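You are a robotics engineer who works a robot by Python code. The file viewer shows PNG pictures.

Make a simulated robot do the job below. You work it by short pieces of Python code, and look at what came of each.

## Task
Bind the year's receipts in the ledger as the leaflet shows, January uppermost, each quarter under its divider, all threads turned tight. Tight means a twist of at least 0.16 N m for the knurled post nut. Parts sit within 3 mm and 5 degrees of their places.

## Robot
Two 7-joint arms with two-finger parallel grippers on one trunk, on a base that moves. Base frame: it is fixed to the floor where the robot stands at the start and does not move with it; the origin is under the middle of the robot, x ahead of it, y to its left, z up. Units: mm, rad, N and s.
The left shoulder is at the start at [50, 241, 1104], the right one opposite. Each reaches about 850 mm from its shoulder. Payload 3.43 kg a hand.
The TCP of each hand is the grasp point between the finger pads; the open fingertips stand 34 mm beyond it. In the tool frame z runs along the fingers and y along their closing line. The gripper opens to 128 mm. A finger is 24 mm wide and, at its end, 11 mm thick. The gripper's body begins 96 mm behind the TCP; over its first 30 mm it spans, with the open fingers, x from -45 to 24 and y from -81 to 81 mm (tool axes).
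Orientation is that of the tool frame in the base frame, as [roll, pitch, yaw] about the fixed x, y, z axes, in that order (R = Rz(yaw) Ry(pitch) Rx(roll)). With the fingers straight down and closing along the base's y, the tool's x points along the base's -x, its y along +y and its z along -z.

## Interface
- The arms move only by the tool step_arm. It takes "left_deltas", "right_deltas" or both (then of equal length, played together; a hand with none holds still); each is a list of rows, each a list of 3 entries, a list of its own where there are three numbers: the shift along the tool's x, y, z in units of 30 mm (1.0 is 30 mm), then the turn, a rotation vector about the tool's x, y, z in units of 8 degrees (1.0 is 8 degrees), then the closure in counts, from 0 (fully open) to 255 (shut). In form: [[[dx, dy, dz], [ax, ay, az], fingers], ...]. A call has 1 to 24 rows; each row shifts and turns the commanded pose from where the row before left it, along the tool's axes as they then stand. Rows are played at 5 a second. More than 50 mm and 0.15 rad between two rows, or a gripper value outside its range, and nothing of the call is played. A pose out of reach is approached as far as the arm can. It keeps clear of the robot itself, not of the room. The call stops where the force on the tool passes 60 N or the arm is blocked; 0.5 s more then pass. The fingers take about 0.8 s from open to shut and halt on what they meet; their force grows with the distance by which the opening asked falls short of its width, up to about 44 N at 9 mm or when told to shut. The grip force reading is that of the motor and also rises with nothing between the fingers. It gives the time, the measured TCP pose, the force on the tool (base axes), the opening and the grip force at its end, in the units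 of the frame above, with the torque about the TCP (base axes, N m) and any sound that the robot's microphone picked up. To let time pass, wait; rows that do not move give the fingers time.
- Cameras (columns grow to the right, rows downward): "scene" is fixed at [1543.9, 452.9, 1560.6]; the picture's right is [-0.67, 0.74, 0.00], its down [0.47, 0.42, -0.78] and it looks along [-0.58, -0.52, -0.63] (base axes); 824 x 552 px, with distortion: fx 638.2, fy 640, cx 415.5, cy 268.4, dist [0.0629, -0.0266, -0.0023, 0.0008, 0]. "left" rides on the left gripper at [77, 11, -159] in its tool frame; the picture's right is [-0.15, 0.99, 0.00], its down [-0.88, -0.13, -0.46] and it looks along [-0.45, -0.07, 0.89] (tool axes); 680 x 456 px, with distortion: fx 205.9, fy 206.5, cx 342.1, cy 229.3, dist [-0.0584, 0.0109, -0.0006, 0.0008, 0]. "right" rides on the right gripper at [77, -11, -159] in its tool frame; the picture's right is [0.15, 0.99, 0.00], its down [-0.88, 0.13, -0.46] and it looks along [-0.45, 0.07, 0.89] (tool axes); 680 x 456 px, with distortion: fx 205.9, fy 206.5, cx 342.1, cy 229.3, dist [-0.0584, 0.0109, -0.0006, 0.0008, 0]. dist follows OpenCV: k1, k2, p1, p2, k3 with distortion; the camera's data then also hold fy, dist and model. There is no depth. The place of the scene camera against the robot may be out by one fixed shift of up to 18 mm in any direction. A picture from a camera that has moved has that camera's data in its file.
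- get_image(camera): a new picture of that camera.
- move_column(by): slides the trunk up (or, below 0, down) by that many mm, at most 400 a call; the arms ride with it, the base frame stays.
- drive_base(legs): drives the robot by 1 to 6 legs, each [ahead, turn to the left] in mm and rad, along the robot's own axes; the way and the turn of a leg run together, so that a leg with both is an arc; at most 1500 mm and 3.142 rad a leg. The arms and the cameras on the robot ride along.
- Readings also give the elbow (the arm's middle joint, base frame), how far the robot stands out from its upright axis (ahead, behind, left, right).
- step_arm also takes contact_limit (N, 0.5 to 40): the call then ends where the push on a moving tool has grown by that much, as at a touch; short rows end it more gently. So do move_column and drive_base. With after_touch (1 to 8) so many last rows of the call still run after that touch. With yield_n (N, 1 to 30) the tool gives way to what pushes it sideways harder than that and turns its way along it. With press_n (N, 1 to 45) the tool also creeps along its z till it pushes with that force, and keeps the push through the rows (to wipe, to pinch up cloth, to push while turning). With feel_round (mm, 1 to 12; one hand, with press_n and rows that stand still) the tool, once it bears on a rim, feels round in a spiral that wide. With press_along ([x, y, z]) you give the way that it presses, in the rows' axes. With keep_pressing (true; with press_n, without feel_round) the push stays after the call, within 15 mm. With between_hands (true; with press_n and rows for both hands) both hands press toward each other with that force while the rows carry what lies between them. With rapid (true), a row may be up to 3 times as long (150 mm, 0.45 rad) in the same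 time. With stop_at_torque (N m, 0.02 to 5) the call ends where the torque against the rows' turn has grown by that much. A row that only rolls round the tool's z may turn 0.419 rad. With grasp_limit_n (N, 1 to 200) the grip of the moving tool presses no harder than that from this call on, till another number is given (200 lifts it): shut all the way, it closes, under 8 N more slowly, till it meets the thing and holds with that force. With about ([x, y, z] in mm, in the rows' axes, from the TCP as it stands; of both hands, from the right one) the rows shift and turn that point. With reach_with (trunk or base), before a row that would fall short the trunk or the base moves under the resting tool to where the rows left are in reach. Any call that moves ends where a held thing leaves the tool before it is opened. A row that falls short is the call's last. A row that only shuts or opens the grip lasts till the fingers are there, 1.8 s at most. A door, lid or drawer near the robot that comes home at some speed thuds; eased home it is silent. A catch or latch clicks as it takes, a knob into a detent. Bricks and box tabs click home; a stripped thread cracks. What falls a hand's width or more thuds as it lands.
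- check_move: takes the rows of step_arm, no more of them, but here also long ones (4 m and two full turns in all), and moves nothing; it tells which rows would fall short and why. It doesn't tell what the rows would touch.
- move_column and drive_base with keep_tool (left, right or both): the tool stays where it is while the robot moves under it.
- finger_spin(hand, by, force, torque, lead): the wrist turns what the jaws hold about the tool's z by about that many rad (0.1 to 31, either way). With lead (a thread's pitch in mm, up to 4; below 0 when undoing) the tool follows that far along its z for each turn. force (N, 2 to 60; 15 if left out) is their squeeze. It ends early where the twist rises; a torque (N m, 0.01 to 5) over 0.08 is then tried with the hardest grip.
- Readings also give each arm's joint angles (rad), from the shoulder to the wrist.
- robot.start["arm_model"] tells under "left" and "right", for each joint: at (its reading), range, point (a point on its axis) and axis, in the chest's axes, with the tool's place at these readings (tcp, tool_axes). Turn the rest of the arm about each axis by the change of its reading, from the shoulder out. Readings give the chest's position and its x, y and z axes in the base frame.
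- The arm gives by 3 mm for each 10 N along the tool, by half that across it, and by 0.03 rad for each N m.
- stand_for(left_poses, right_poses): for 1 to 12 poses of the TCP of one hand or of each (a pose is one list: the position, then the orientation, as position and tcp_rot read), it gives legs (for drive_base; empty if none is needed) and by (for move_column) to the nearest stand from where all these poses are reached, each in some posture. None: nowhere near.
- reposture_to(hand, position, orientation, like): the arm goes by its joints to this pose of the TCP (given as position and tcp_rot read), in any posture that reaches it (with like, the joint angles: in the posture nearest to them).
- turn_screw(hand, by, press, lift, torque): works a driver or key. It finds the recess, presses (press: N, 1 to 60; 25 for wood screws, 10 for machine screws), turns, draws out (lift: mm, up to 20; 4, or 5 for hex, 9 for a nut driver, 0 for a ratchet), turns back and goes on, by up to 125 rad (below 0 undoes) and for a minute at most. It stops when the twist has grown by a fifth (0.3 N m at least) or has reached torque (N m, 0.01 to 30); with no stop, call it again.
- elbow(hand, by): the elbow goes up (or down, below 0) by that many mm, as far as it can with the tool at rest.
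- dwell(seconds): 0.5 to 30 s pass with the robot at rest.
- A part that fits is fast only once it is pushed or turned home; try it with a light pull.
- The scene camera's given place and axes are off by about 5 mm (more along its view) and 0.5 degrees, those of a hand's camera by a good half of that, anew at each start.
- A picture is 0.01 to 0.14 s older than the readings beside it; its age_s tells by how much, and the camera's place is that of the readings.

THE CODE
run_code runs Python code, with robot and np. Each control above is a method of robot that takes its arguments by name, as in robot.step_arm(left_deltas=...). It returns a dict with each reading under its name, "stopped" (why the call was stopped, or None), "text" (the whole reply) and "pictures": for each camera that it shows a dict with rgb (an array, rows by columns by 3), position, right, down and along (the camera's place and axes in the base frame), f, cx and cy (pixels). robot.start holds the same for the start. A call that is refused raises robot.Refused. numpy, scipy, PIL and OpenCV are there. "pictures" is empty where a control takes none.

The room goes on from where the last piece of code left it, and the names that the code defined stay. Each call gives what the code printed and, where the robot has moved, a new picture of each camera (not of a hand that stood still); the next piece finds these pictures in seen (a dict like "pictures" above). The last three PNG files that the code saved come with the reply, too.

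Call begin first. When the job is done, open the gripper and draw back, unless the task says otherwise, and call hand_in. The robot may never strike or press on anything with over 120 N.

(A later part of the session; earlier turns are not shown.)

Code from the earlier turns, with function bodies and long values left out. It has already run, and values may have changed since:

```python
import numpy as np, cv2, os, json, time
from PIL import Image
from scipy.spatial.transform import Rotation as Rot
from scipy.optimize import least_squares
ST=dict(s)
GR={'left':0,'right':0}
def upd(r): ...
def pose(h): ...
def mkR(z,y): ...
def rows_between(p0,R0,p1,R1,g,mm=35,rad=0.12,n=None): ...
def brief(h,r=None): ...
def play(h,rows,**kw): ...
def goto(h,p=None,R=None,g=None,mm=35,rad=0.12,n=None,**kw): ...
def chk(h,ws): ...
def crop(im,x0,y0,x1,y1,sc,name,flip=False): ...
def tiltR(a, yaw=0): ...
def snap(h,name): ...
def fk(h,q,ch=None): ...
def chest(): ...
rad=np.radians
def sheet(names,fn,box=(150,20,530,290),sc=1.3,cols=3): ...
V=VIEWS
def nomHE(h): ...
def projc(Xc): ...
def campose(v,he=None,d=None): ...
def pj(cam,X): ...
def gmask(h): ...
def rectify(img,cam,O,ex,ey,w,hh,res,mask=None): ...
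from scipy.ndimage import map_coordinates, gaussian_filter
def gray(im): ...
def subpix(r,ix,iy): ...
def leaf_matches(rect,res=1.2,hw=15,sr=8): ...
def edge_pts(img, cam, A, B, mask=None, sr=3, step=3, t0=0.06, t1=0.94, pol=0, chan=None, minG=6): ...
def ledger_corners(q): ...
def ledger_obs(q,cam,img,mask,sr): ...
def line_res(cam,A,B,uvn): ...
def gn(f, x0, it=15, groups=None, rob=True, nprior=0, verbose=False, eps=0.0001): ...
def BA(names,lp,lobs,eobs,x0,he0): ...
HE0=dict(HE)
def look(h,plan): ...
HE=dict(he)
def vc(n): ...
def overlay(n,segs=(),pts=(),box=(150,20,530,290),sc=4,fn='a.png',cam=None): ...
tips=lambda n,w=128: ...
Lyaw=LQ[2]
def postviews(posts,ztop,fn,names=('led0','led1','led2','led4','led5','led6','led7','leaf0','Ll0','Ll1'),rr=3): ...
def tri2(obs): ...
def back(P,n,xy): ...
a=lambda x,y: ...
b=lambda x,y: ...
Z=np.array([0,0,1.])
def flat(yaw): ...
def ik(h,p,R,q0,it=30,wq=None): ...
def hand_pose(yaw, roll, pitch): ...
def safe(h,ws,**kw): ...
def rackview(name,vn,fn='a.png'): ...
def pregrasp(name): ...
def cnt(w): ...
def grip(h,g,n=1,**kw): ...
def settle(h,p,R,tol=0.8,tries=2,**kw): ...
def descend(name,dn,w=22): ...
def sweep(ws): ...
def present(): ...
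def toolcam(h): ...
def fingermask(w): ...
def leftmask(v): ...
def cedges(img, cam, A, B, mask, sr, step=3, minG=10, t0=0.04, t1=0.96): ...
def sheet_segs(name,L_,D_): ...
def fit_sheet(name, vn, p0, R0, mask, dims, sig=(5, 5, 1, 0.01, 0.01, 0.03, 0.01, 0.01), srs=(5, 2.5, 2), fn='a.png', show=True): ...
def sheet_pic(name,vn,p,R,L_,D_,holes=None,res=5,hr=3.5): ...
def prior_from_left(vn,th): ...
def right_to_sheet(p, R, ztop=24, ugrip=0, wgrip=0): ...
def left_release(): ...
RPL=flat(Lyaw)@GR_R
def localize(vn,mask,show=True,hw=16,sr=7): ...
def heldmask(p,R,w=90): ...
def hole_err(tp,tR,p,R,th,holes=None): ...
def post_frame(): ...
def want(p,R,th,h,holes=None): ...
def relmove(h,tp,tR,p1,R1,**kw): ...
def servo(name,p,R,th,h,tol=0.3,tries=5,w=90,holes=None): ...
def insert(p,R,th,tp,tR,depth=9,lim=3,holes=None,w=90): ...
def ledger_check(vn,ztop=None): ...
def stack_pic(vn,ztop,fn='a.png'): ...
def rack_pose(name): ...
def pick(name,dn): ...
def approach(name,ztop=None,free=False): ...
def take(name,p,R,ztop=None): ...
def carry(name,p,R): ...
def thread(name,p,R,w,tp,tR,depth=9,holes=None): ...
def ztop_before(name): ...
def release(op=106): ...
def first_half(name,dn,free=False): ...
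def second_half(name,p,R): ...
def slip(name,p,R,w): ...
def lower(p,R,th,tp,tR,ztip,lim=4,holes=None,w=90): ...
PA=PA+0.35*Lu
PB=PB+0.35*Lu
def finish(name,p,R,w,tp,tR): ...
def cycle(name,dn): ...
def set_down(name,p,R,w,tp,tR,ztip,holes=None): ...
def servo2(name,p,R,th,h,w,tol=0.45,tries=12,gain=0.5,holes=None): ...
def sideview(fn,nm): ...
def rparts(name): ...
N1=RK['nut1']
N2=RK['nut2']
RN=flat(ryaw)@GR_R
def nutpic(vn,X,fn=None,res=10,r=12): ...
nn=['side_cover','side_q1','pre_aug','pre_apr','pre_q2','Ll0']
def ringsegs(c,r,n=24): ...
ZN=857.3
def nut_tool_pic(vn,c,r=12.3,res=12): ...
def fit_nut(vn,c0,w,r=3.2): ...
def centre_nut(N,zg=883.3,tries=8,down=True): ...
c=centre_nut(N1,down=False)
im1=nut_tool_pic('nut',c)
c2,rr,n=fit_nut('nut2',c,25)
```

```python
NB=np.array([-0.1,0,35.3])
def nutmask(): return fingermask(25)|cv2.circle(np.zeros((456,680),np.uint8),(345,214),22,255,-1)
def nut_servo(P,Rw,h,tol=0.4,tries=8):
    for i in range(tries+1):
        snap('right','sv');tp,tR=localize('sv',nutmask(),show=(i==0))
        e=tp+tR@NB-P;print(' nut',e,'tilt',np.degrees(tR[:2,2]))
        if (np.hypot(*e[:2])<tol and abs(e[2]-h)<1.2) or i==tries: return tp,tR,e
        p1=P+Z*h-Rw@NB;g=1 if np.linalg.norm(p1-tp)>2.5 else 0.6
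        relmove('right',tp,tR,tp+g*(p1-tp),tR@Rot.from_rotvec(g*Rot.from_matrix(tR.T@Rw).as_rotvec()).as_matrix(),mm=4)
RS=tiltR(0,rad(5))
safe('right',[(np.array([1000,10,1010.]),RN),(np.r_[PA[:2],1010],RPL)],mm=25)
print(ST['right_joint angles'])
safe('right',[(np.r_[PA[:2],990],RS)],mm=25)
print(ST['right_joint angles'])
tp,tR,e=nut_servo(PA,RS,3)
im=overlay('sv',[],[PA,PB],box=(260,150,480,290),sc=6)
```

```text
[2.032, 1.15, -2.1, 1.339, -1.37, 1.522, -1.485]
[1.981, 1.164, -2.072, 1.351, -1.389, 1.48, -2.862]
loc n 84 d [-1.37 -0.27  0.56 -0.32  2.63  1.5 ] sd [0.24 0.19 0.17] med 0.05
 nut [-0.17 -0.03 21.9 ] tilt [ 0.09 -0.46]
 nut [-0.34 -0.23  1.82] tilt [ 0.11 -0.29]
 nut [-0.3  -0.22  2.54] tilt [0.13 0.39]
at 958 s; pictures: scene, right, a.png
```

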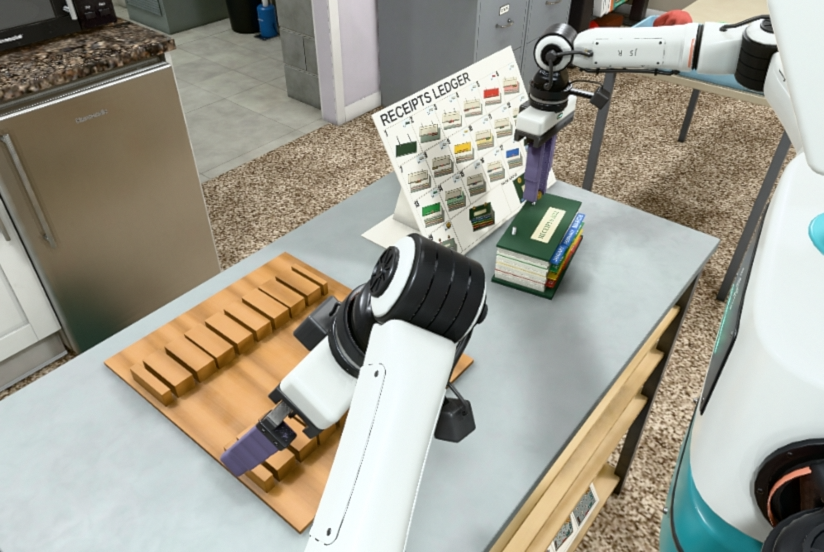

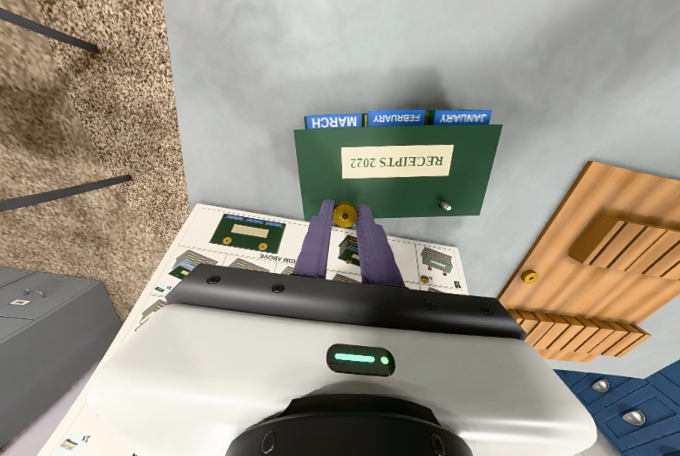

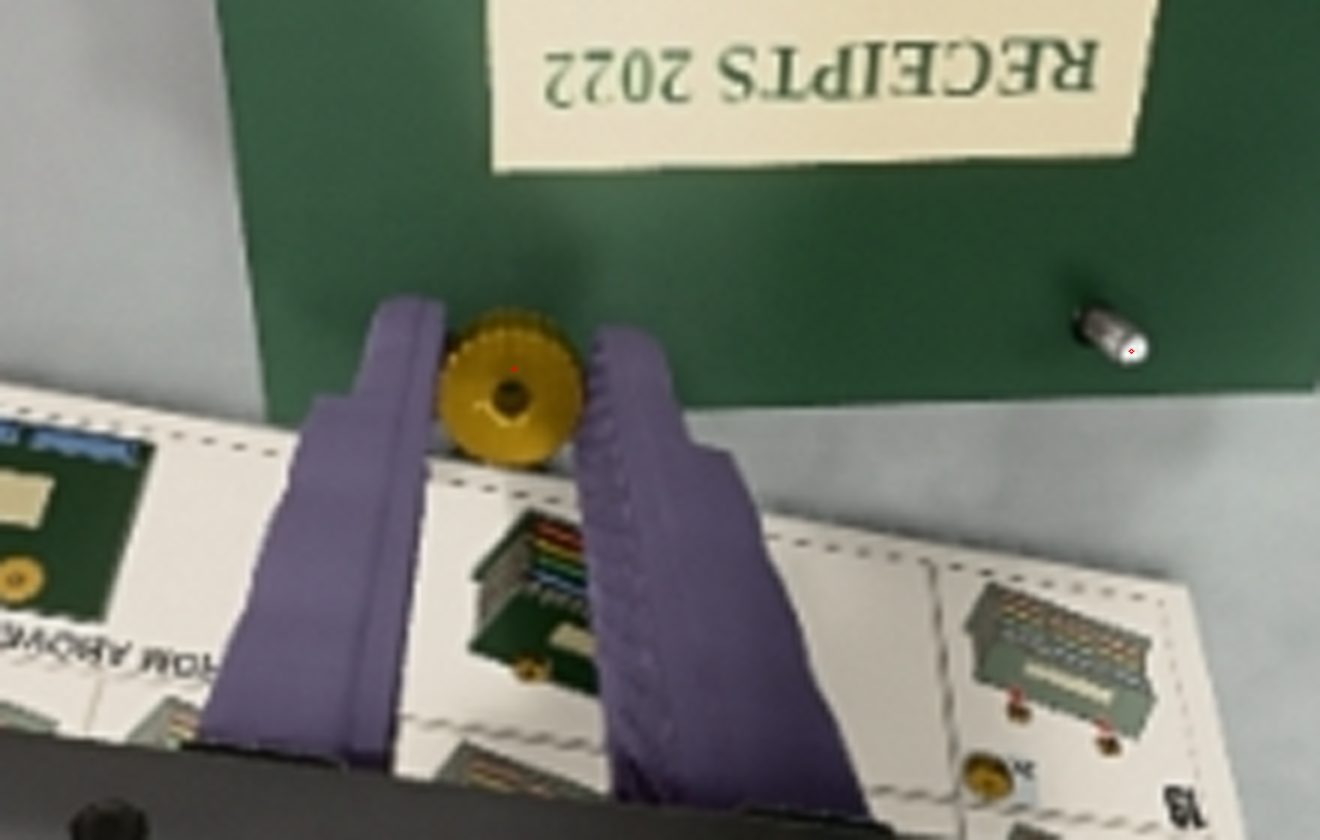

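```python
def nut_state(P,show=True):
    snap('right','sv');tp,tR=localize('sv',nutmask(),show=False);e=tp+tR@NB-P
    print(' nut',e,'tilt',np.degrees(tR[:2,2]),'j7',ST['right_joint angles'][6]);return tp,tR,e
p1=PA-Z*5-RS@NB
r=relmove('right',tp,tR,p1,RS,n=20,contact_limit=3);brief('right');print(r['text'])
tp,tR,e=nut_state(PA)
```

```text
STOPPED stopped in row 13 (right hand): the force on the tool changed by as much as was asked; the commanded pose now lies on the row's line, as far along as the tool got
right t 960.5 p [657.8, -52.1, 968.0] rot [-3.139, -0.005, 1.655] F [-0.5, 0.5, -0.9] M [0.0, 0.02, 0.0] w 24.2 gf 17.0 stop stopped in row 13 (right hand): the force on the tool changed by as much as was asked; the commanded pose now lies on the row's line, as far along as the tool got
t: 960.5
left_position: [1341.6, 120.2, 1102.1]
left_tcp_rot: [-3.139, 0.614, 1.765]
left_wrist_force: [-0.2, 0.0, 0.4]
left_moment: [0.0, -0.01, 0.01]
left_width: 127.7
left_gripper_force: 0.0
left_joint angles: [1.223, 0.834, -0.806, 2.257, -2.059, 1.874, -2.065]
left_elbow: [1541.0, 380.7, 1142.5]
right_position: [657.8, -52.1, 968.0]
right_tcp_rot: [-3.139, -0.005, 1.655]
right_wrist_force: [-0.5, 0.5, -0.9]
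right_moment: [0.0, 0.02, 0.0]
right_width: 24.2
right_gripper_force: 17.0
right_joint angles: [1.927, 1.154, -2.077, 1.342, -1.393, 1.438, -2.859]
right_elbow: [569.9, 230.6, 1241.8]
right joints allow a turn about the tool's z of: [5.934, 0.0]
trunk travel left (down, up): [-372.0, 29.0]
robot x, y, heading: [1034.7, 524.9, -1.346]
stands out: [530.0, 280.0, 532.0, 580.0]
chest position: [1035.4, 529.9, 1201.2]
chest axes: [[0.2238, -0.9746, 0.0001], [0.9746, 0.2238, 0.0001], [-0.0001, 0.0001, 1.0]]
stopped in row 13 (right hand): the force on the tool changed by as much as was asked; the commanded pose now lies on the row's line, as far along as the tool got
 nut [-0.36  0.15 -1.15] tilt [-0.22  0.29] j7 -2.859
at 961 s; pictures: scene, right
```

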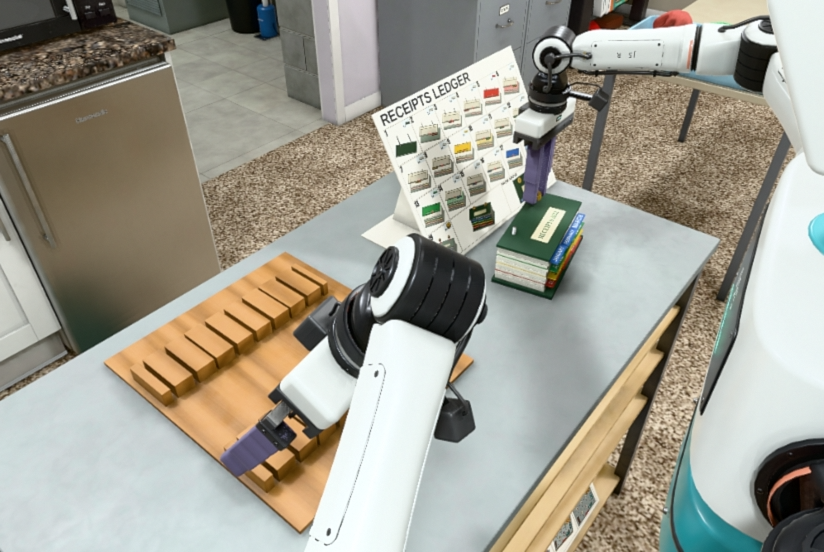

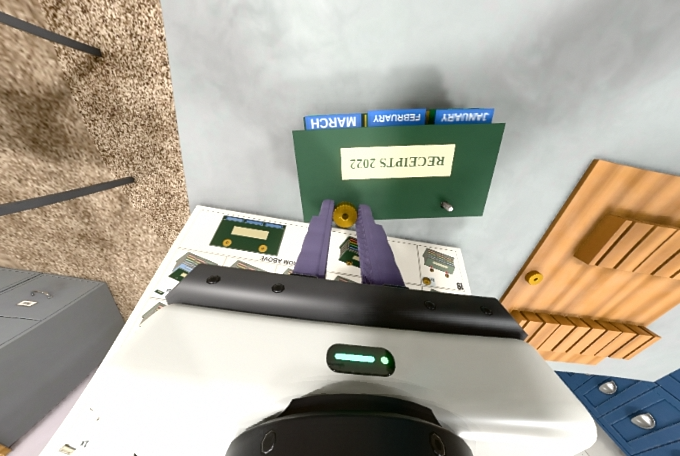

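```python
def spin_rows(ang,n,lead=0):
    return [[[0,0,lead*ang/2/np.pi/n/30],[0,0,ang/n/rad(8)],GR['right']] for i in range(n)]
r=play('right',spin_rows(2.8,14),press_n=4,stop_at_torque=0.15);brief('right');print(r['text'].split('\n')[-1])
tp,tR,e=nut_state(PA)
if not r['stopped']:
    r=play('right',spin_rows(2.8,14),press_n=4,stop_at_torque=0.15);brief('right');print(r['text'].split('\n')[-1])
    tp,tR,e=nut_state(PA)
```

```text
right t 963.7 p [658.0, -51.5, 959.9] rot [-3.139, 0.0, -1.144] F [-1.1, 3.4, 3.5] M [0.11, -0.01, 0.04] w 24.2 gf 16.2 stop None
chest axes: [[0.2238, -0.9746, 0.0008], [0.9746, 0.2238, -0.0004], [0.0002, 0.0009, 1.0]]
 nut [-0.05 -0.64 -7.94] tilt [0.22 0.13] j7 -0.063
right t 966.9 p [658.4, -52.4, 959.0] rot [3.139, -0.002, 2.339] F [-0.1, 4.0, 2.4] M [0.07, 0.04, 0.02] w 23.8 gf 16.3 stop None
chest axes: [[0.2237, -0.9747, 0.0007], [0.9747, 0.2237, -0.0004], [0.0002, 0.0008, 1.0]]
 nut [-0.71  0.49 -8.77] tilt [-0.09  0.03] j7 2.742
at 967 s; pictures: scene, right
```

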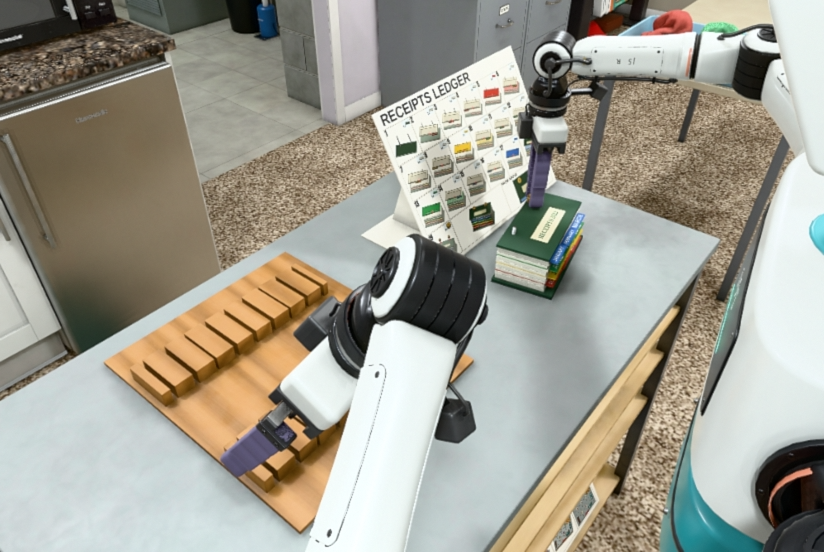

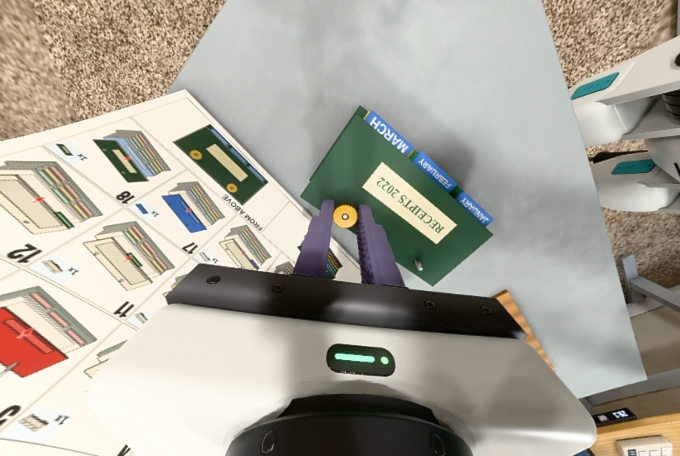

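```python
im1=nut_tool_pic('sv',[0,0,25.3])
r=upd(robot.finger_spin(hand='right',by=6.28,force=15,lead=1.0));brief('right');print([l for l in r['text'].split('\n') if not l.startswith(('left','right_','chest','robot','stands','trunk'))])
tp,tR,e=nut_state(PA)
Image.fromarray(np.hstack([im1,nut_tool_pic('sv',[0,0,25.3])])).save('a.png')
```

```text
right t 1002.5 p [659.2, -52.4, 958.7] rot [-3.14, -0.011, -0.806] F [-0.1, -0.7, 0.3] M [-0.06, 0.01, -0.04] w 37.9 gf 0.0 stop None
['t: 1002.5', 'fingers rolled: 6.283', 'strokes: 4']
 nut [  0.56  -1.12 -10.04] tilt [ 0.58 -0.33] j7 -0.391
at 1003 s; pictures: scene, right, a.png
```

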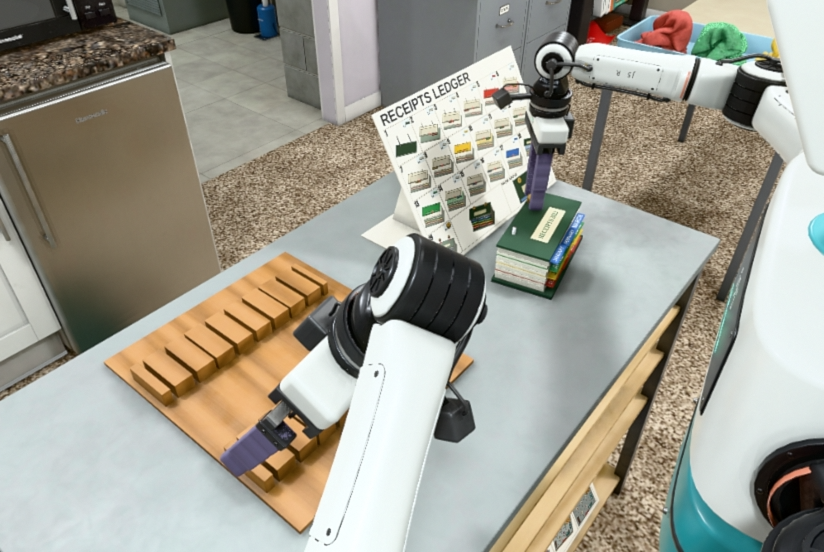

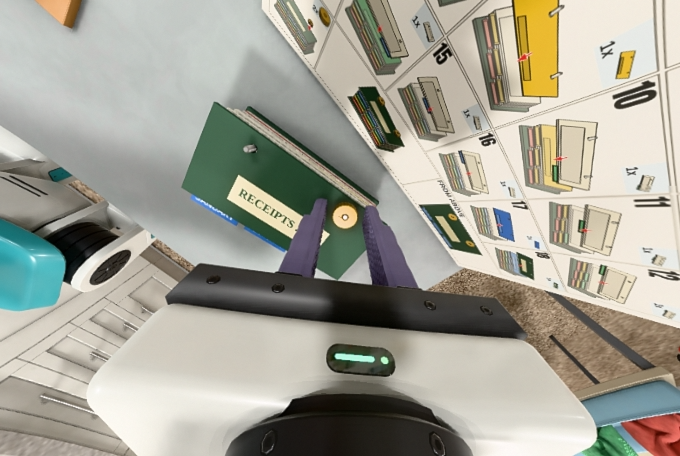

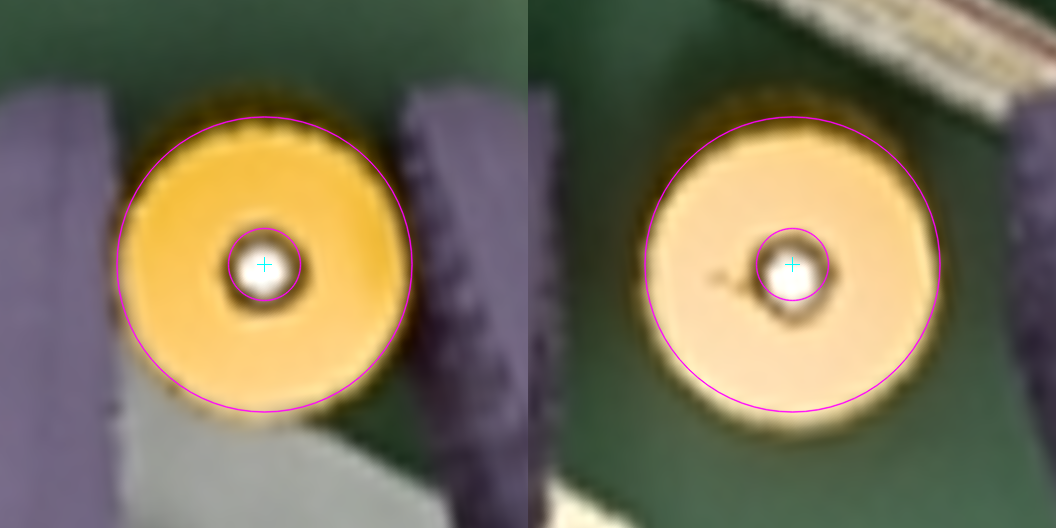

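```python
def recentre(P,h,tol=0.45,tries=6):
    for i in range(tries+1):
        tp,tR,e=nut_state(P)
        tilt=np.hypot(*tR[:2,2])
        if (np.hypot(*e[:2])<tol and abs(e[2]-h)<0.8 and tilt<0.008) or i==tries: return tp,tR,e
        Rw=mkR([0,0,-1],tR[:,1]);p1=P+Z*h-Rw@NB;g=0.7
        relmove('right',tp,tR,tp+g*(p1-tp),tR@Rot.from_rotvec(g*Rot.from_matrix(tR.T@Rw).as_rotvec()).as_matrix(),mm=4,grasp_limit_n=200)
def rest(r): print([l for l in r['text'].split('\n') if not l.startswith(('left','right_','chest','robot','stands','trunk'))])
GR['right']=cnt(38);NB=np.array([0,0,35.3])
tp,tR,e=recentre(PA,-9.7)
r=upd(robot.finger_spin(hand='right',by=28,force=15,lead=1.0,torque=0.22));brief('right');rest(r)
tp,tR,e=nut_state(PA)
Image.fromarray(nut_tool_pic('sv',[0,0,25.3])).save('a.png')
```

```text
nut [  0.63  -1.19 -10.04] tilt [ 0.58 -0.33] j7 -0.391
 nut [  0.15  -0.34 -10.05] tilt [0.3  0.04] j7 -0.391
right t 1072.3 p [658.0, -50.6, 956.8] rot [-3.137, 0.005, -1.293] F [0.3, 0.7, -0.1] M [0.02, 0.0, 0.01] w 38.3 gf 0.0 stop the twist at the wrist rose to the torque asked for
['t: 1072.3', 'fingers rolled: 16.057', 'strokes: 8', 'stopped: the twist at the wrist rose to the torque asked for']
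 nut [ -0.    -1.1  -11.11] tilt [0.32 0.42] j7 0.072
at 1072 s; pictures: scene, right, a.png
```

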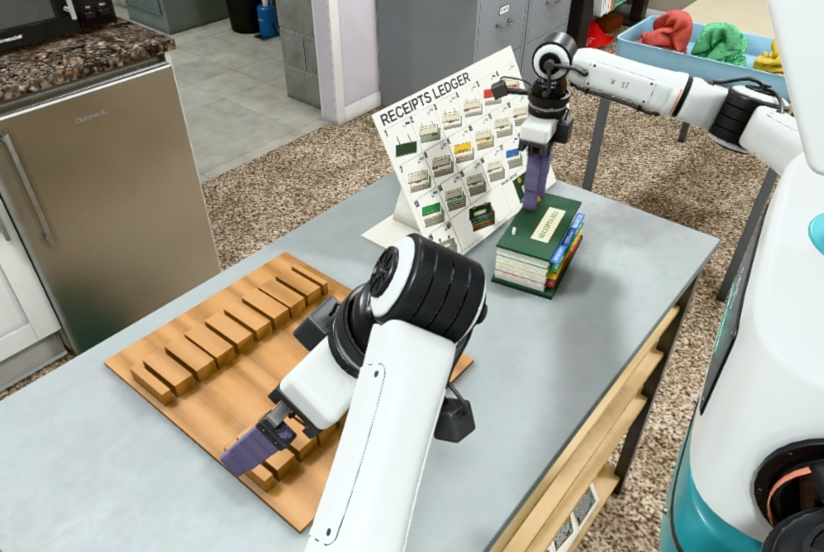

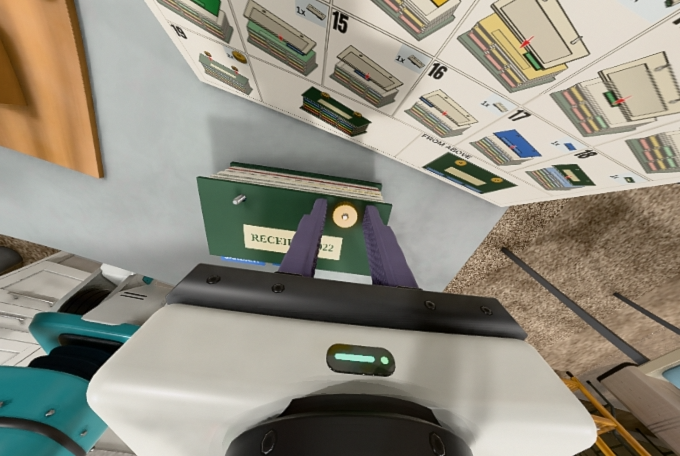

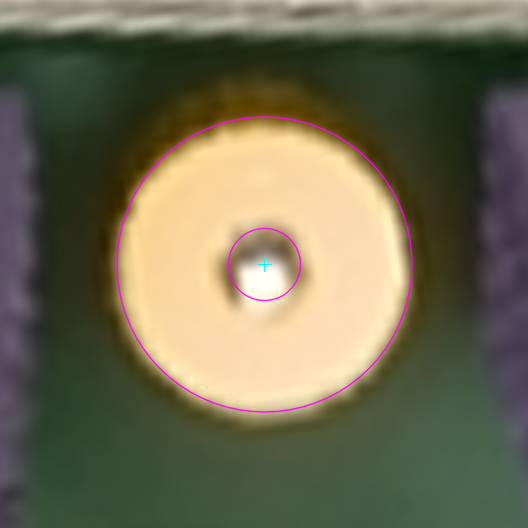

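```python
goto('right',pose('right')[0]+Z*55,mm=10)
safe('right',[(np.r_[PA[:2],1012],RPL),(np.array([1000,0,1000.]),RN),(np.r_[N2[:2],950],RN)],mm=25)
c=centre_nut(N2+[0.3,0.3,0]);im1=nut_tool_pic('nut',c)
grip('right',255,grasp_limit_n=20);brief('right')
assert 23<ST['right_width']<26
goto('right',pose('right')[0]+Z*60,mm=8);brief('right')
snap('right','nut2')
Image.fromarray(np.hstack([im1,nut_tool_pic('nut2',c)])).save('a.png')
NB=np.array([c[0],0,c[2]+10])
safe('right',[(np.array([1000,0,1010.]),RN),(np.r_[PB[:2],1010],RPL)],mm=25)
print(ST['right_joint angles'])
RS2=tiltR(0,Lyaw-np.pi/2+(ST['right_joint angles'][6]+2.82))
safe('right',[(np.r_[PB[:2],990],RS2)],mm=25)
print(ST['right_joint angles'])
tp,tR,e=nut_servo(PB,RS2,3)
im=overlay('sv',[],[PA,PB],box=(210,150,430,290),sc=6,fn='b.png')
```

```text
right t 1085.7 p [1020.1, -123.4, 882.8] rot [3.139, -0.005, 0.053] F [0.0, 0.3, 0.8] M [-0.03, 0.04, 0.01] w 44.2 gf 0.1 stop None
[-0.58  0.13 25.57] 3.21 36 882.9
[-1.04  0.72 25.47] 3.14 36 882.8
[-0.01  0.08 25.53] 3.17 36 882.8
right t 1088.3 p [1019.6, -124.3, 883.1] rot [3.139, -0.005, 0.053] F [0.0, 0.5, 0.1] M [-0.02, -0.03, -0.01] w 23.5 gf 16.7 stop None
right t 1090.2 p [1017.0, -125.4, 943.8] rot [3.139, -0.005, 0.051] F [0.5, -0.3, -0.1] M [-0.02, -0.05, 0.01] w 23.5 gf 16.6 stop None
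[1.443, 1.105, -1.283, 1.611, -1.62, 1.749, -1.124]
[1.405, 1.101, -1.278, 1.602, -1.639, 1.719, -2.836]
loc n 258 d [-0.28  0.45  0.36 -1.04  3.85 -3.34] sd [0.11 0.14 0.21] med 0.04
 nut [ 0.51  0.01 22.66] tilt [-0.05  0.07]
 nut [-0.93 -0.07  3.03] tilt [-0.08  0.11]
 nut [ 0.53 -0.31  2.51] tilt [-0.13  0.01]
 nut [ 0.46 -0.32  2.47] tilt [-0.12  0.02]
 nut [ 0.54 -0.3   3.5 ] tilt [ 0.23 -0.34]
 nut [-0.07  0.57  3.56] tilt [0.03 0.05]
 nut [ 0.52 -0.26  3.3 ] tilt [-0.07  0.07]
 nut [ 0.5  -0.3   3.14] tilt [-0.07  0.06]
 nut [-0.72 -0.25  2.99] tilt [-0.04  0.08]
at 1102 s; pictures: scene, right, a.png, b.png
```

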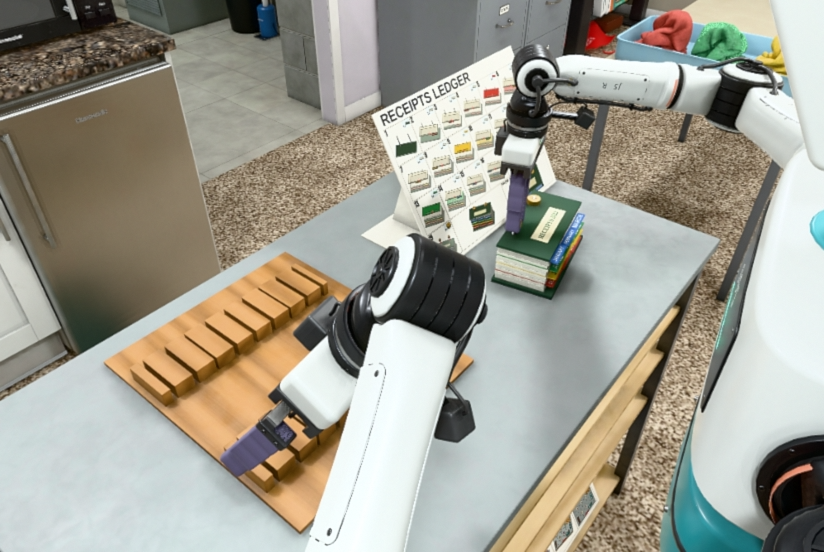

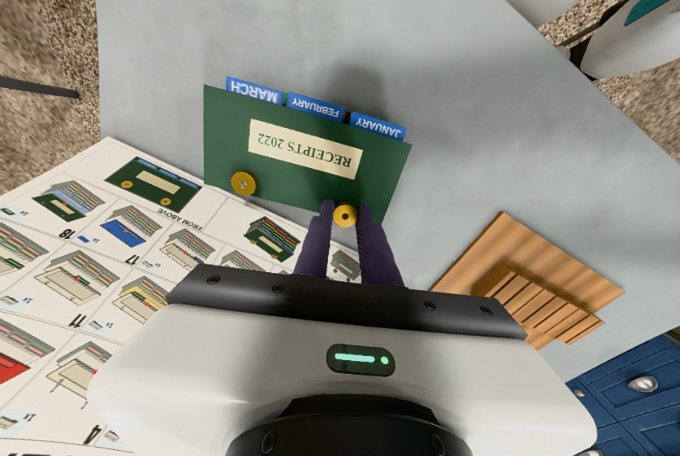

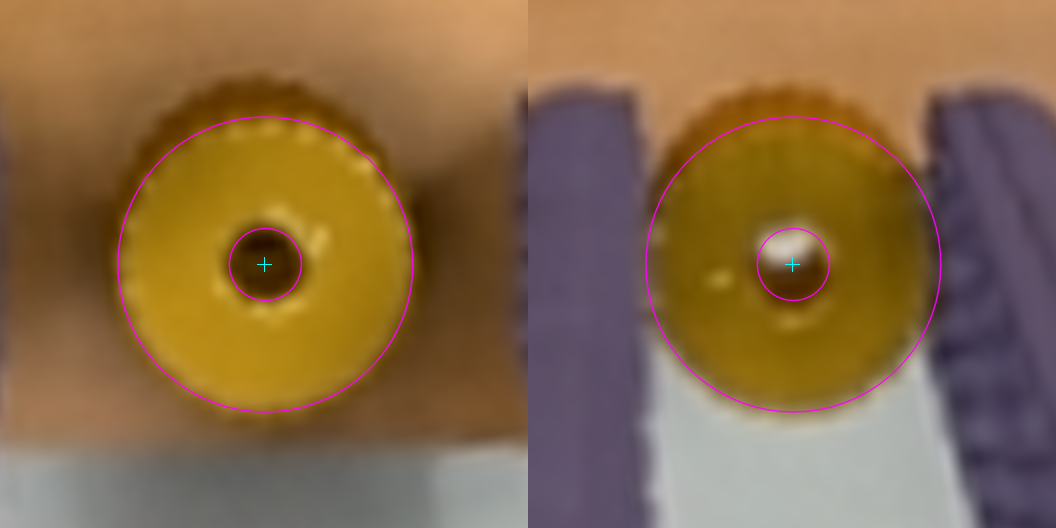

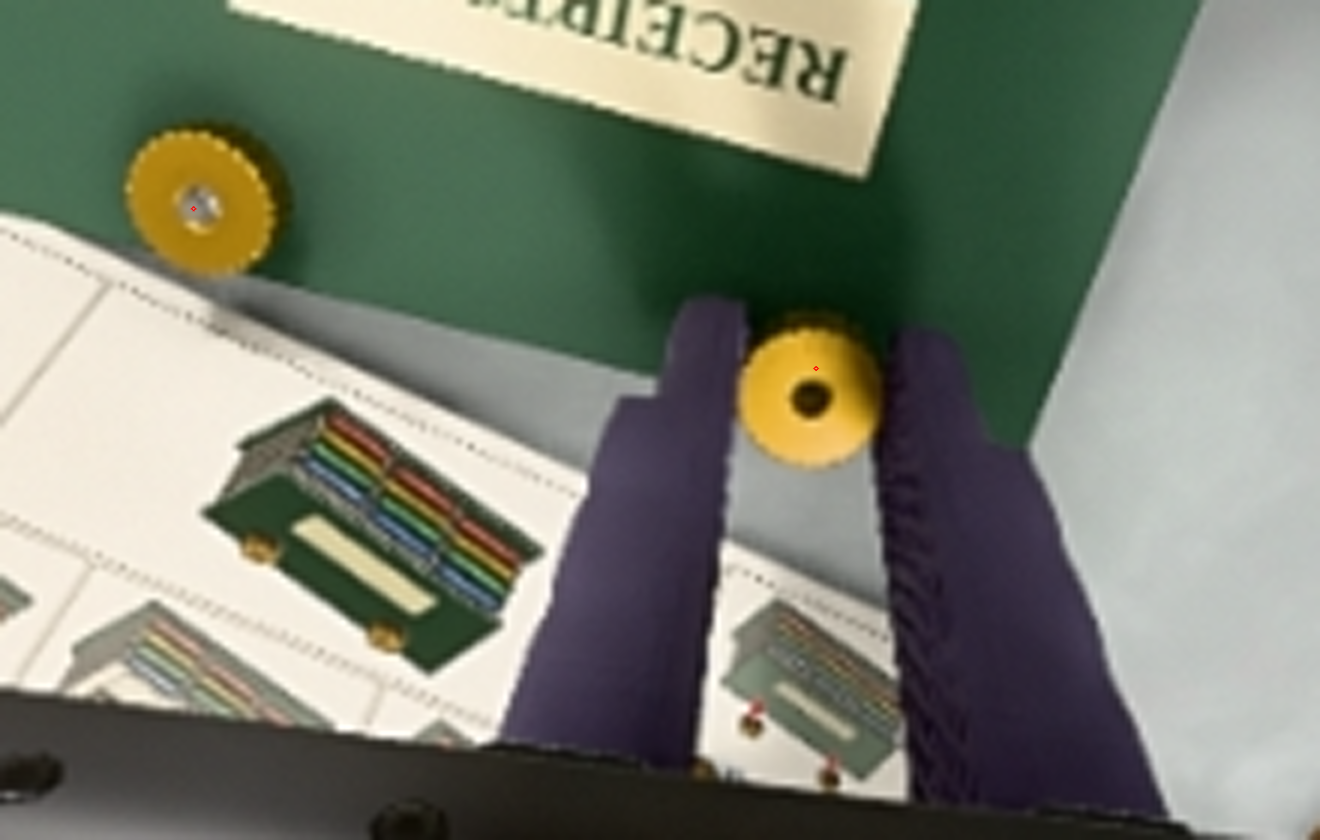

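```python
r=relmove('right',tp,tR,PB-Z*5-RS2@NB+0.5*np.r_[-e[:2],0],RS2,n=20,contact_limit=3);brief('right')
tp,tR,e=nut_state(PB)
assert np.hypot(*e[:2])<1.1
for k in range(2):
    r=play('right',spin_rows(2.8,14),press_n=4,stop_at_torque=0.15);brief('right')
    tp,tR,e=nut_state(PB)
    if r['stopped']: break
Image.fromarray(nut_tool_pic('sv',[0,0,25.5])).save('a.png')
```

```text
STOPPED stopped in row 10 (right hand): the force on the tool changed by as much as was asked; the commanded pose now lies on the row's line, as far along as the tool got
right t 1104.5 p [762.4, -22.2, 968.9] rot [3.138, -0.003, 1.967] F [1.0, 0.1, 0.5] M [0.01, -0.02, -0.06] w 23.5 gf 17.1 stop stopped in row 10 (right hand): the force on the tool changed by as much as was asked; the commanded pose now lies on the row's line, as far along as the tool got
 nut [0.2  0.66 0.58] tilt [-0.07  0.09] j7 -2.827
right t 1107.7 p [761.3, -22.8, 961.0] rot [3.141, -0.003, -0.833] F [0.7, -0.4, 3.8] M [0.08, -0.02, 0.02] w 23.5 gf 16.8 stop None
 nut [ 0.35 -0.74 -7.54] tilt [ 0.23 -0.04] j7 -0.035
right t 1111.0 p [761.6, -22.0, 960.7] rot [-3.137, 0.001, 2.653] F [-0.9, 0.3, 2.9] M [0.04, -0.03, 0.05] w 23.5 gf 16.4 stop None
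 nut [-1.25  0.74 -7.81] tilt [-0.06 -0.28] j7 2.758
at 1111 s; pictures: scene, right, a.png
```

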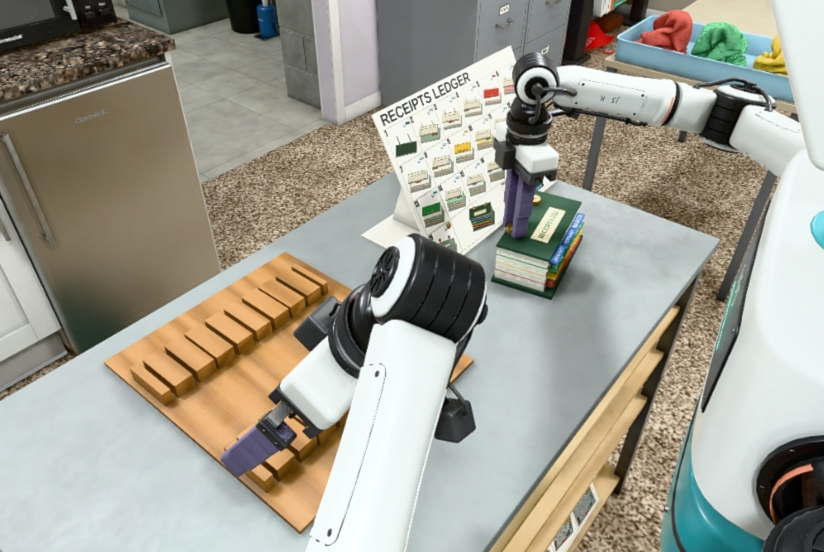

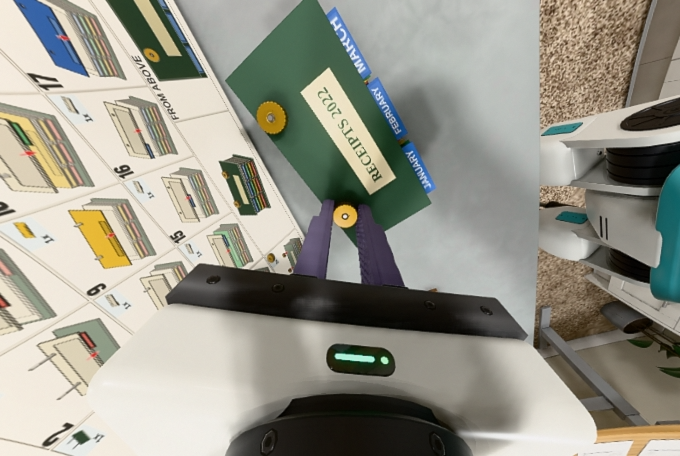

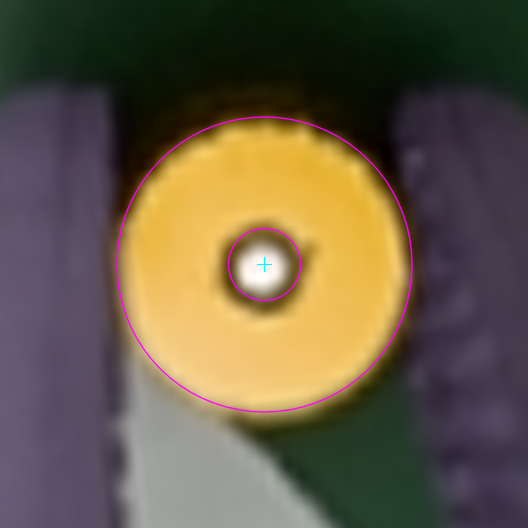

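```python
r=upd(robot.finger_spin(hand='right',by=6.28,force=15,lead=1.0));brief('right');rest(r)
GR['right']=cnt(38);NB=np.array([0,0,35.5])
tp,tR,e=recentre(PB,-9.0)
if tp is not None: grip('right',cnt(38),grasp_limit_n=200)
r=upd(robot.finger_spin(hand='right',by=28,force=15,lead=1.0,torque=0.22));brief('right');rest(r)
tp,tR,e=nut_state(PB)
Image.fromarray(nut_tool_pic('sv',[0,0,25.5])).save('a.png')
```

```text
right t 1145.5 p [763.0, -21.8, 958.6] rot [-3.134, 0.002, -0.486] F [0.6, 0.3, 0.8] M [0.01, 0.02, 0.01] w 37.9 gf 0.2 stop None
['t: 1145.5', 'fingers rolled: 6.283', 'strokes: 4']
 nut [ 0.23 -0.29 -9.54] tilt [0.17 0.46] j7 -0.393
 nut [-0.28  0.65 -8.35] tilt [-0.16  0.12] j7 -0.386
 nut [ 0.21 -0.15 -9.47] tilt [ 0.09 -0.23] j7 -0.386
right t 1212.9 p [762.7, -20.8, 955.3] rot [3.141, -0.003, 2.64] F [0.0, -0.6, -0.3] M [0.02, 0.0, 0.0] w 36.7 gf 0.0 stop None
['t: 1212.9', 'fingers rolled: 18.85', 'strokes: 7']
 nut [ -0.97   0.64 -12.37] tilt [-0.16  0.01] j7 2.731
at 1213 s; pictures: scene, right, a.png
```

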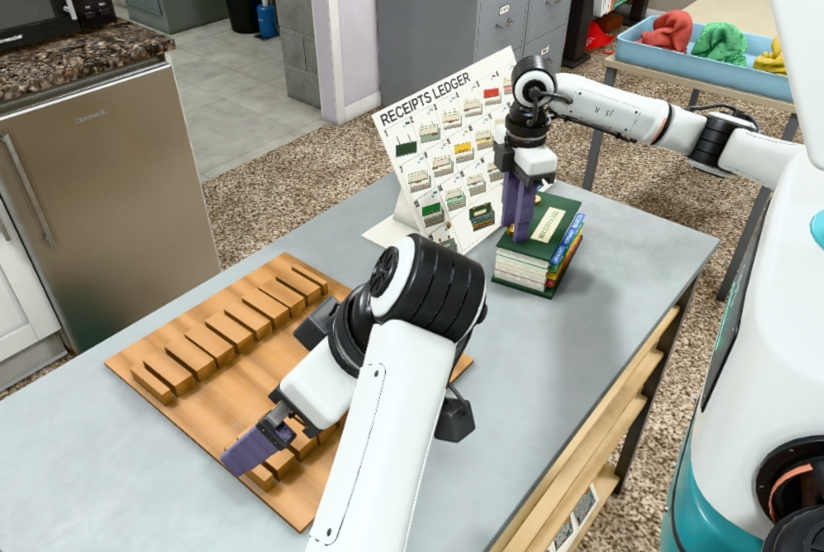

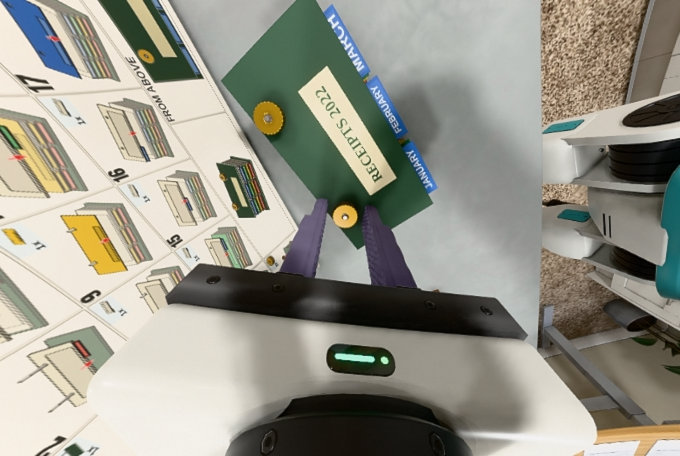

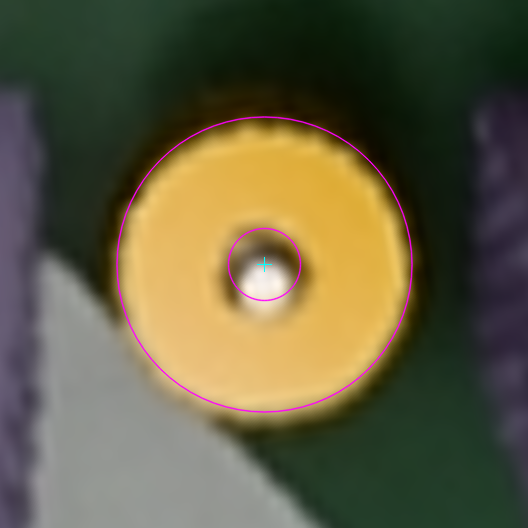

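```python
GR['right']=cnt(38)
play('right',spin_rows(-4.2,14))
tp,tR,e=recentre(PB,-11.6)
r=upd(robot.finger_spin(hand='right',by=9,force=15,lead=1.0,torque=0.22));brief('right');rest(r)
tp,tR,e=nut_state(PB)
Image.fromarray(nut_tool_pic('sv',[0,0,25.5])).save('a.png')
```

```text
nut [ -0.12  -0.12 -13.26] tilt [-0.07  0.29] j7 -1.44
 nut [ -0.61  -0.13 -12.02] tilt [-0.05  0.37] j7 -1.436
 nut [ -0.51   0.01 -12.09] tilt [-0.02 -0.54] j7 -1.429
 nut [ -0.04   0.35 -11.72] tilt [ 0.03 -0.26] j7 -1.431
right t 1247.1 p [763.0, -22.2, 956.7] rot [-3.14, -0.006, -2.487] F [0.0, -0.8, -0.3] M [0.03, 0.02, 0.03] w 37.2 gf 0.1 stop the twist at the wrist rose to the torque asked for
['t: 1247.1', 'fingers rolled: 6.056', 'strokes: 4', 'stopped: the twist at the wrist rose to the torque asked for']
 nut [ -0.37  -0.03 -11.34] tilt [-0.21 -0.18] j7 1.597
at 1247 s; pictures: scene, right, a.png
```

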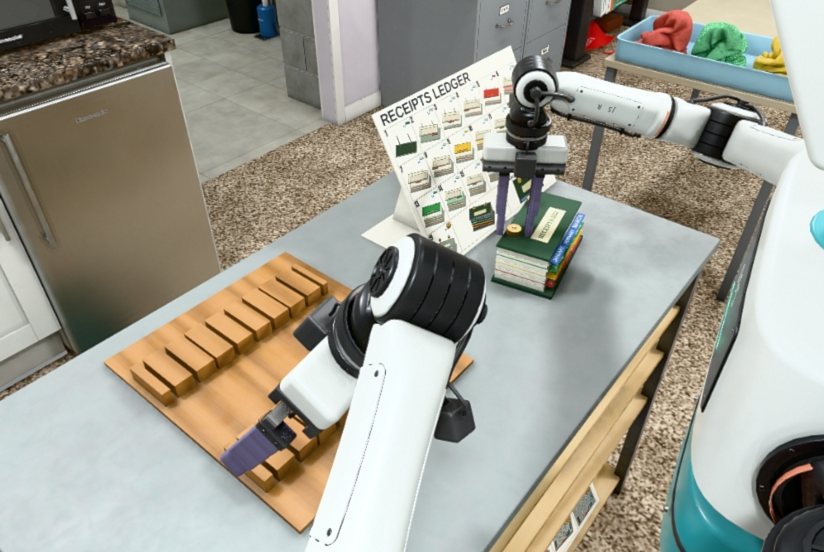

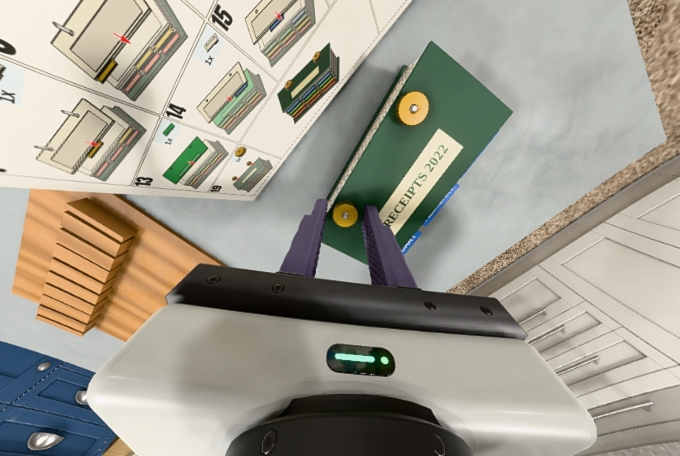

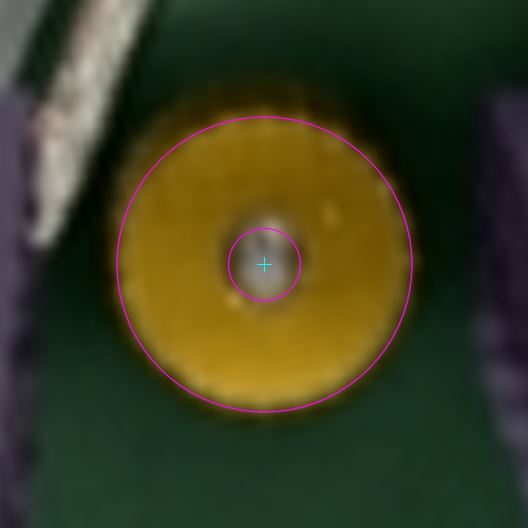

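```python
def mz(n=6):
    M=[];Fs=[]
    for i in range(n):
        r=upd(robot.dwell(seconds=0.5));M.append(r['right_moment'][2]);Fs.append(r['right_wrist_force'])
    return np.mean(M),np.mean(Fs,0)
def torque_test(P,target=0.2,maxsteps=12):
    m0,_=mz(10);print('free',round(m0,3))
    grip('right',255,grasp_limit_n=200);brief('right');y0=ST['right_joint angles'][6]
    m,Fm=mz();print('gripped',round(m-m0,3),Fm)
    for k in range(maxsteps):
        r=play('right',spin_rows(0.03,10),stop_at_torque=float(max(0.05,target+0.02-max(0,m-m0))));mi=ST['right_moment'][2]
        m,Fm=mz();print(k,'turned',round(ST['right_joint angles'][6]-y0,3),'at end',mi,'twist',round(m-m0,3),Fm,'stop' if r['stopped'] else '')
        if m-m0>=target-0.015: break
    grip('right',cnt(40),n=2);brief('right')
torque_test(PB,maxsteps=5)
```

```text
free 0.005
right t 1253.0 p [763.0, -22.2, 956.7] rot [-3.14, -0.006, -2.487] F [0.7, 1.0, -0.5] M [-0.02, 0.0, 0.03] w 23.4 gf 43.9 stop None
gripped -0.002 [-0.23  0.23  0.25]
STOPPED stopped in row 4 (right hand): the torque grew by the amount asked; the commanded pose is now the measured one
0 turned 0.0 at end 0.03 twist 0.03 [-0.15  0.18  0.  ] stop
STOPPED stopped in row 4 (right hand): the torque grew by the amount asked; the commanded pose is now the measured one
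1 turned 0.002 at end 0.02 twist 0.023 [-0.08 -0.17 -0.55] stop
STOPPED stopped in row 4 (right hand): the torque grew by the amount asked; the commanded pose is now the measured one
2 turned 0.002 at end 0.03 twist 0.032 [ 0.18 -0.23 -0.13] stop
STOPPED stopped in row 4 (right hand): the torque grew by the amount asked; the commanded pose is now the measured one
3 turned 0.002 at end 0.06 twist 0.015 [ 0.18 -0.12  0.12] stop
STOPPED stopped in row 4 (right hand): the torque grew by the amount asked; the commanded pose is now the measured one
4 turned 0.002 at end 0.01 twist 0.018 [-0.13  0.15  0.12] stop
right t 1278.7 p [763.0, -22.2, 956.7] rot [3.141, -0.006, -2.49] F [-0.5, 0.6, 0.0] M [0.01, 0.02, 0.04] w 40.3 gf 0.0 stop None
at 1279 s; pictures: scene
```

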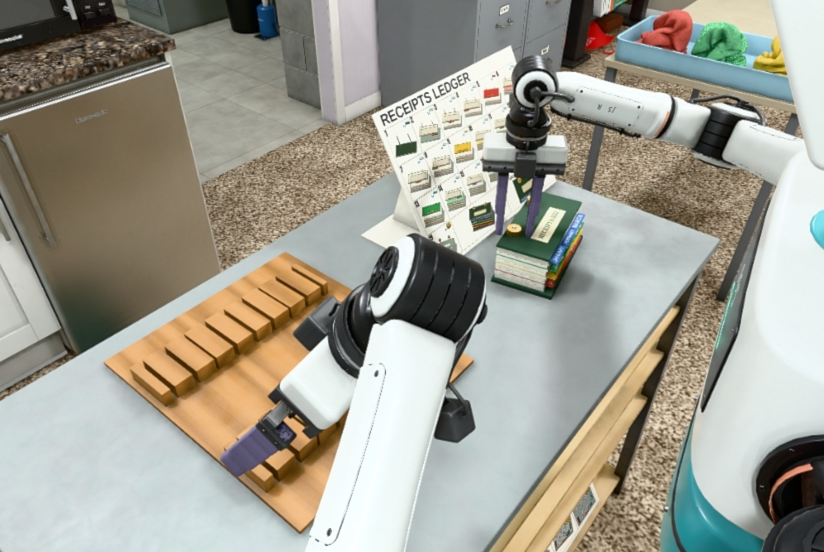

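```python
def hold_test():
    m0,_=mz(8);grip('right',255,grasp_limit_n=200);y0=ST['right_joint angles'][6]
    r=play('right',spin_rows(0.008,4));m,Fm=mz(8)
    print('held twist',round(m-m0,3),'turned',round(ST['right_joint angles'][6]-y0,3),Fm);rest(r)
    grip('right',cnt(40),n=2)
hold_test()
goto('right',pose('right')[0]+Z*40,mm=10)
safe('right',[(np.r_[PB[:2],1000],RPL),(np.r_[PA[:2],985],RPL)],mm=25)
tp,tR,e=nut_state(PA)
relmove('right',tp,tR,PA-Z*11.5-RPL@NB,RPL,mm=2,contact_limit=3)
tp,tR,e=recentre(PA,-11.6)
m0,_=mz(8);grip('right',255,grasp_limit_n=200);brief('right');y0=ST['right_joint angles'][6]
r=play('right',spin_rows(0.1,20),stop_at_torque=0.2);print('turned',ST['right_joint angles'][6]-y0);brief('right')
grip('right',cnt(40),n=2)
Image.fromarray(nut_tool_pic('sv',[0,0,25.5])).save('a.png')
```

```text
held twist 0.221 turned 0.003 [0.04 0.   0.07]
['t: 1284.4', "right joints allow a turn about the tool's z of: [1.396, -4.538]"]
 nut [-1.57  0.01 14.64] tilt [0.18 0.13] j7 -1.487
 nut [  0.93   0.06 -12.58] tilt [0.16 0.1 ] j7 -1.482
 nut [  0.91   0.11 -11.95] tilt [0.17 0.09] j7 -1.48
 nut [ -0.58   0.2  -11.52] tilt [-0.17 -0.25] j7 -1.477
 nut [  0.77   0.16 -11.8 ] tilt [0.12 0.11] j7 -1.48
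 nut [  0.92   0.13 -11.63] tilt [0.16 0.1 ] j7 -1.48
 nut [ -0.62   0.22 -10.54] tilt [-0.19 -0.22] j7 -1.477
 nut [ -0.64   0.2  -11.38] tilt [-0.2  -0.24] j7 -1.477
right t 1307.6 p [658.4, -51.5, 956.9] rot [-3.141, 0.001, 0.273] F [1.0, -1.6, 0.0] M [0.03, -0.01, 0.02] w 23.3 gf 44.1 stop None
STOPPED stopped in row 4 (right hand): the torque grew by the amount asked; the commanded pose is now the measured one
turned 0.0020000000000000018
right t 1308.9 p [658.4, -51.5, 956.9] rot [-3.141, 0.001, 0.27] F [0.6, 0.2, 0.8] M [0.02, 0.03, 0.04] w 23.3 gf 44.4 stop stopped in row 4 (right hand): the torque grew by the amount asked; the commanded pose is now the measured one
at 1310 s; pictures: scene, right, a.png
```

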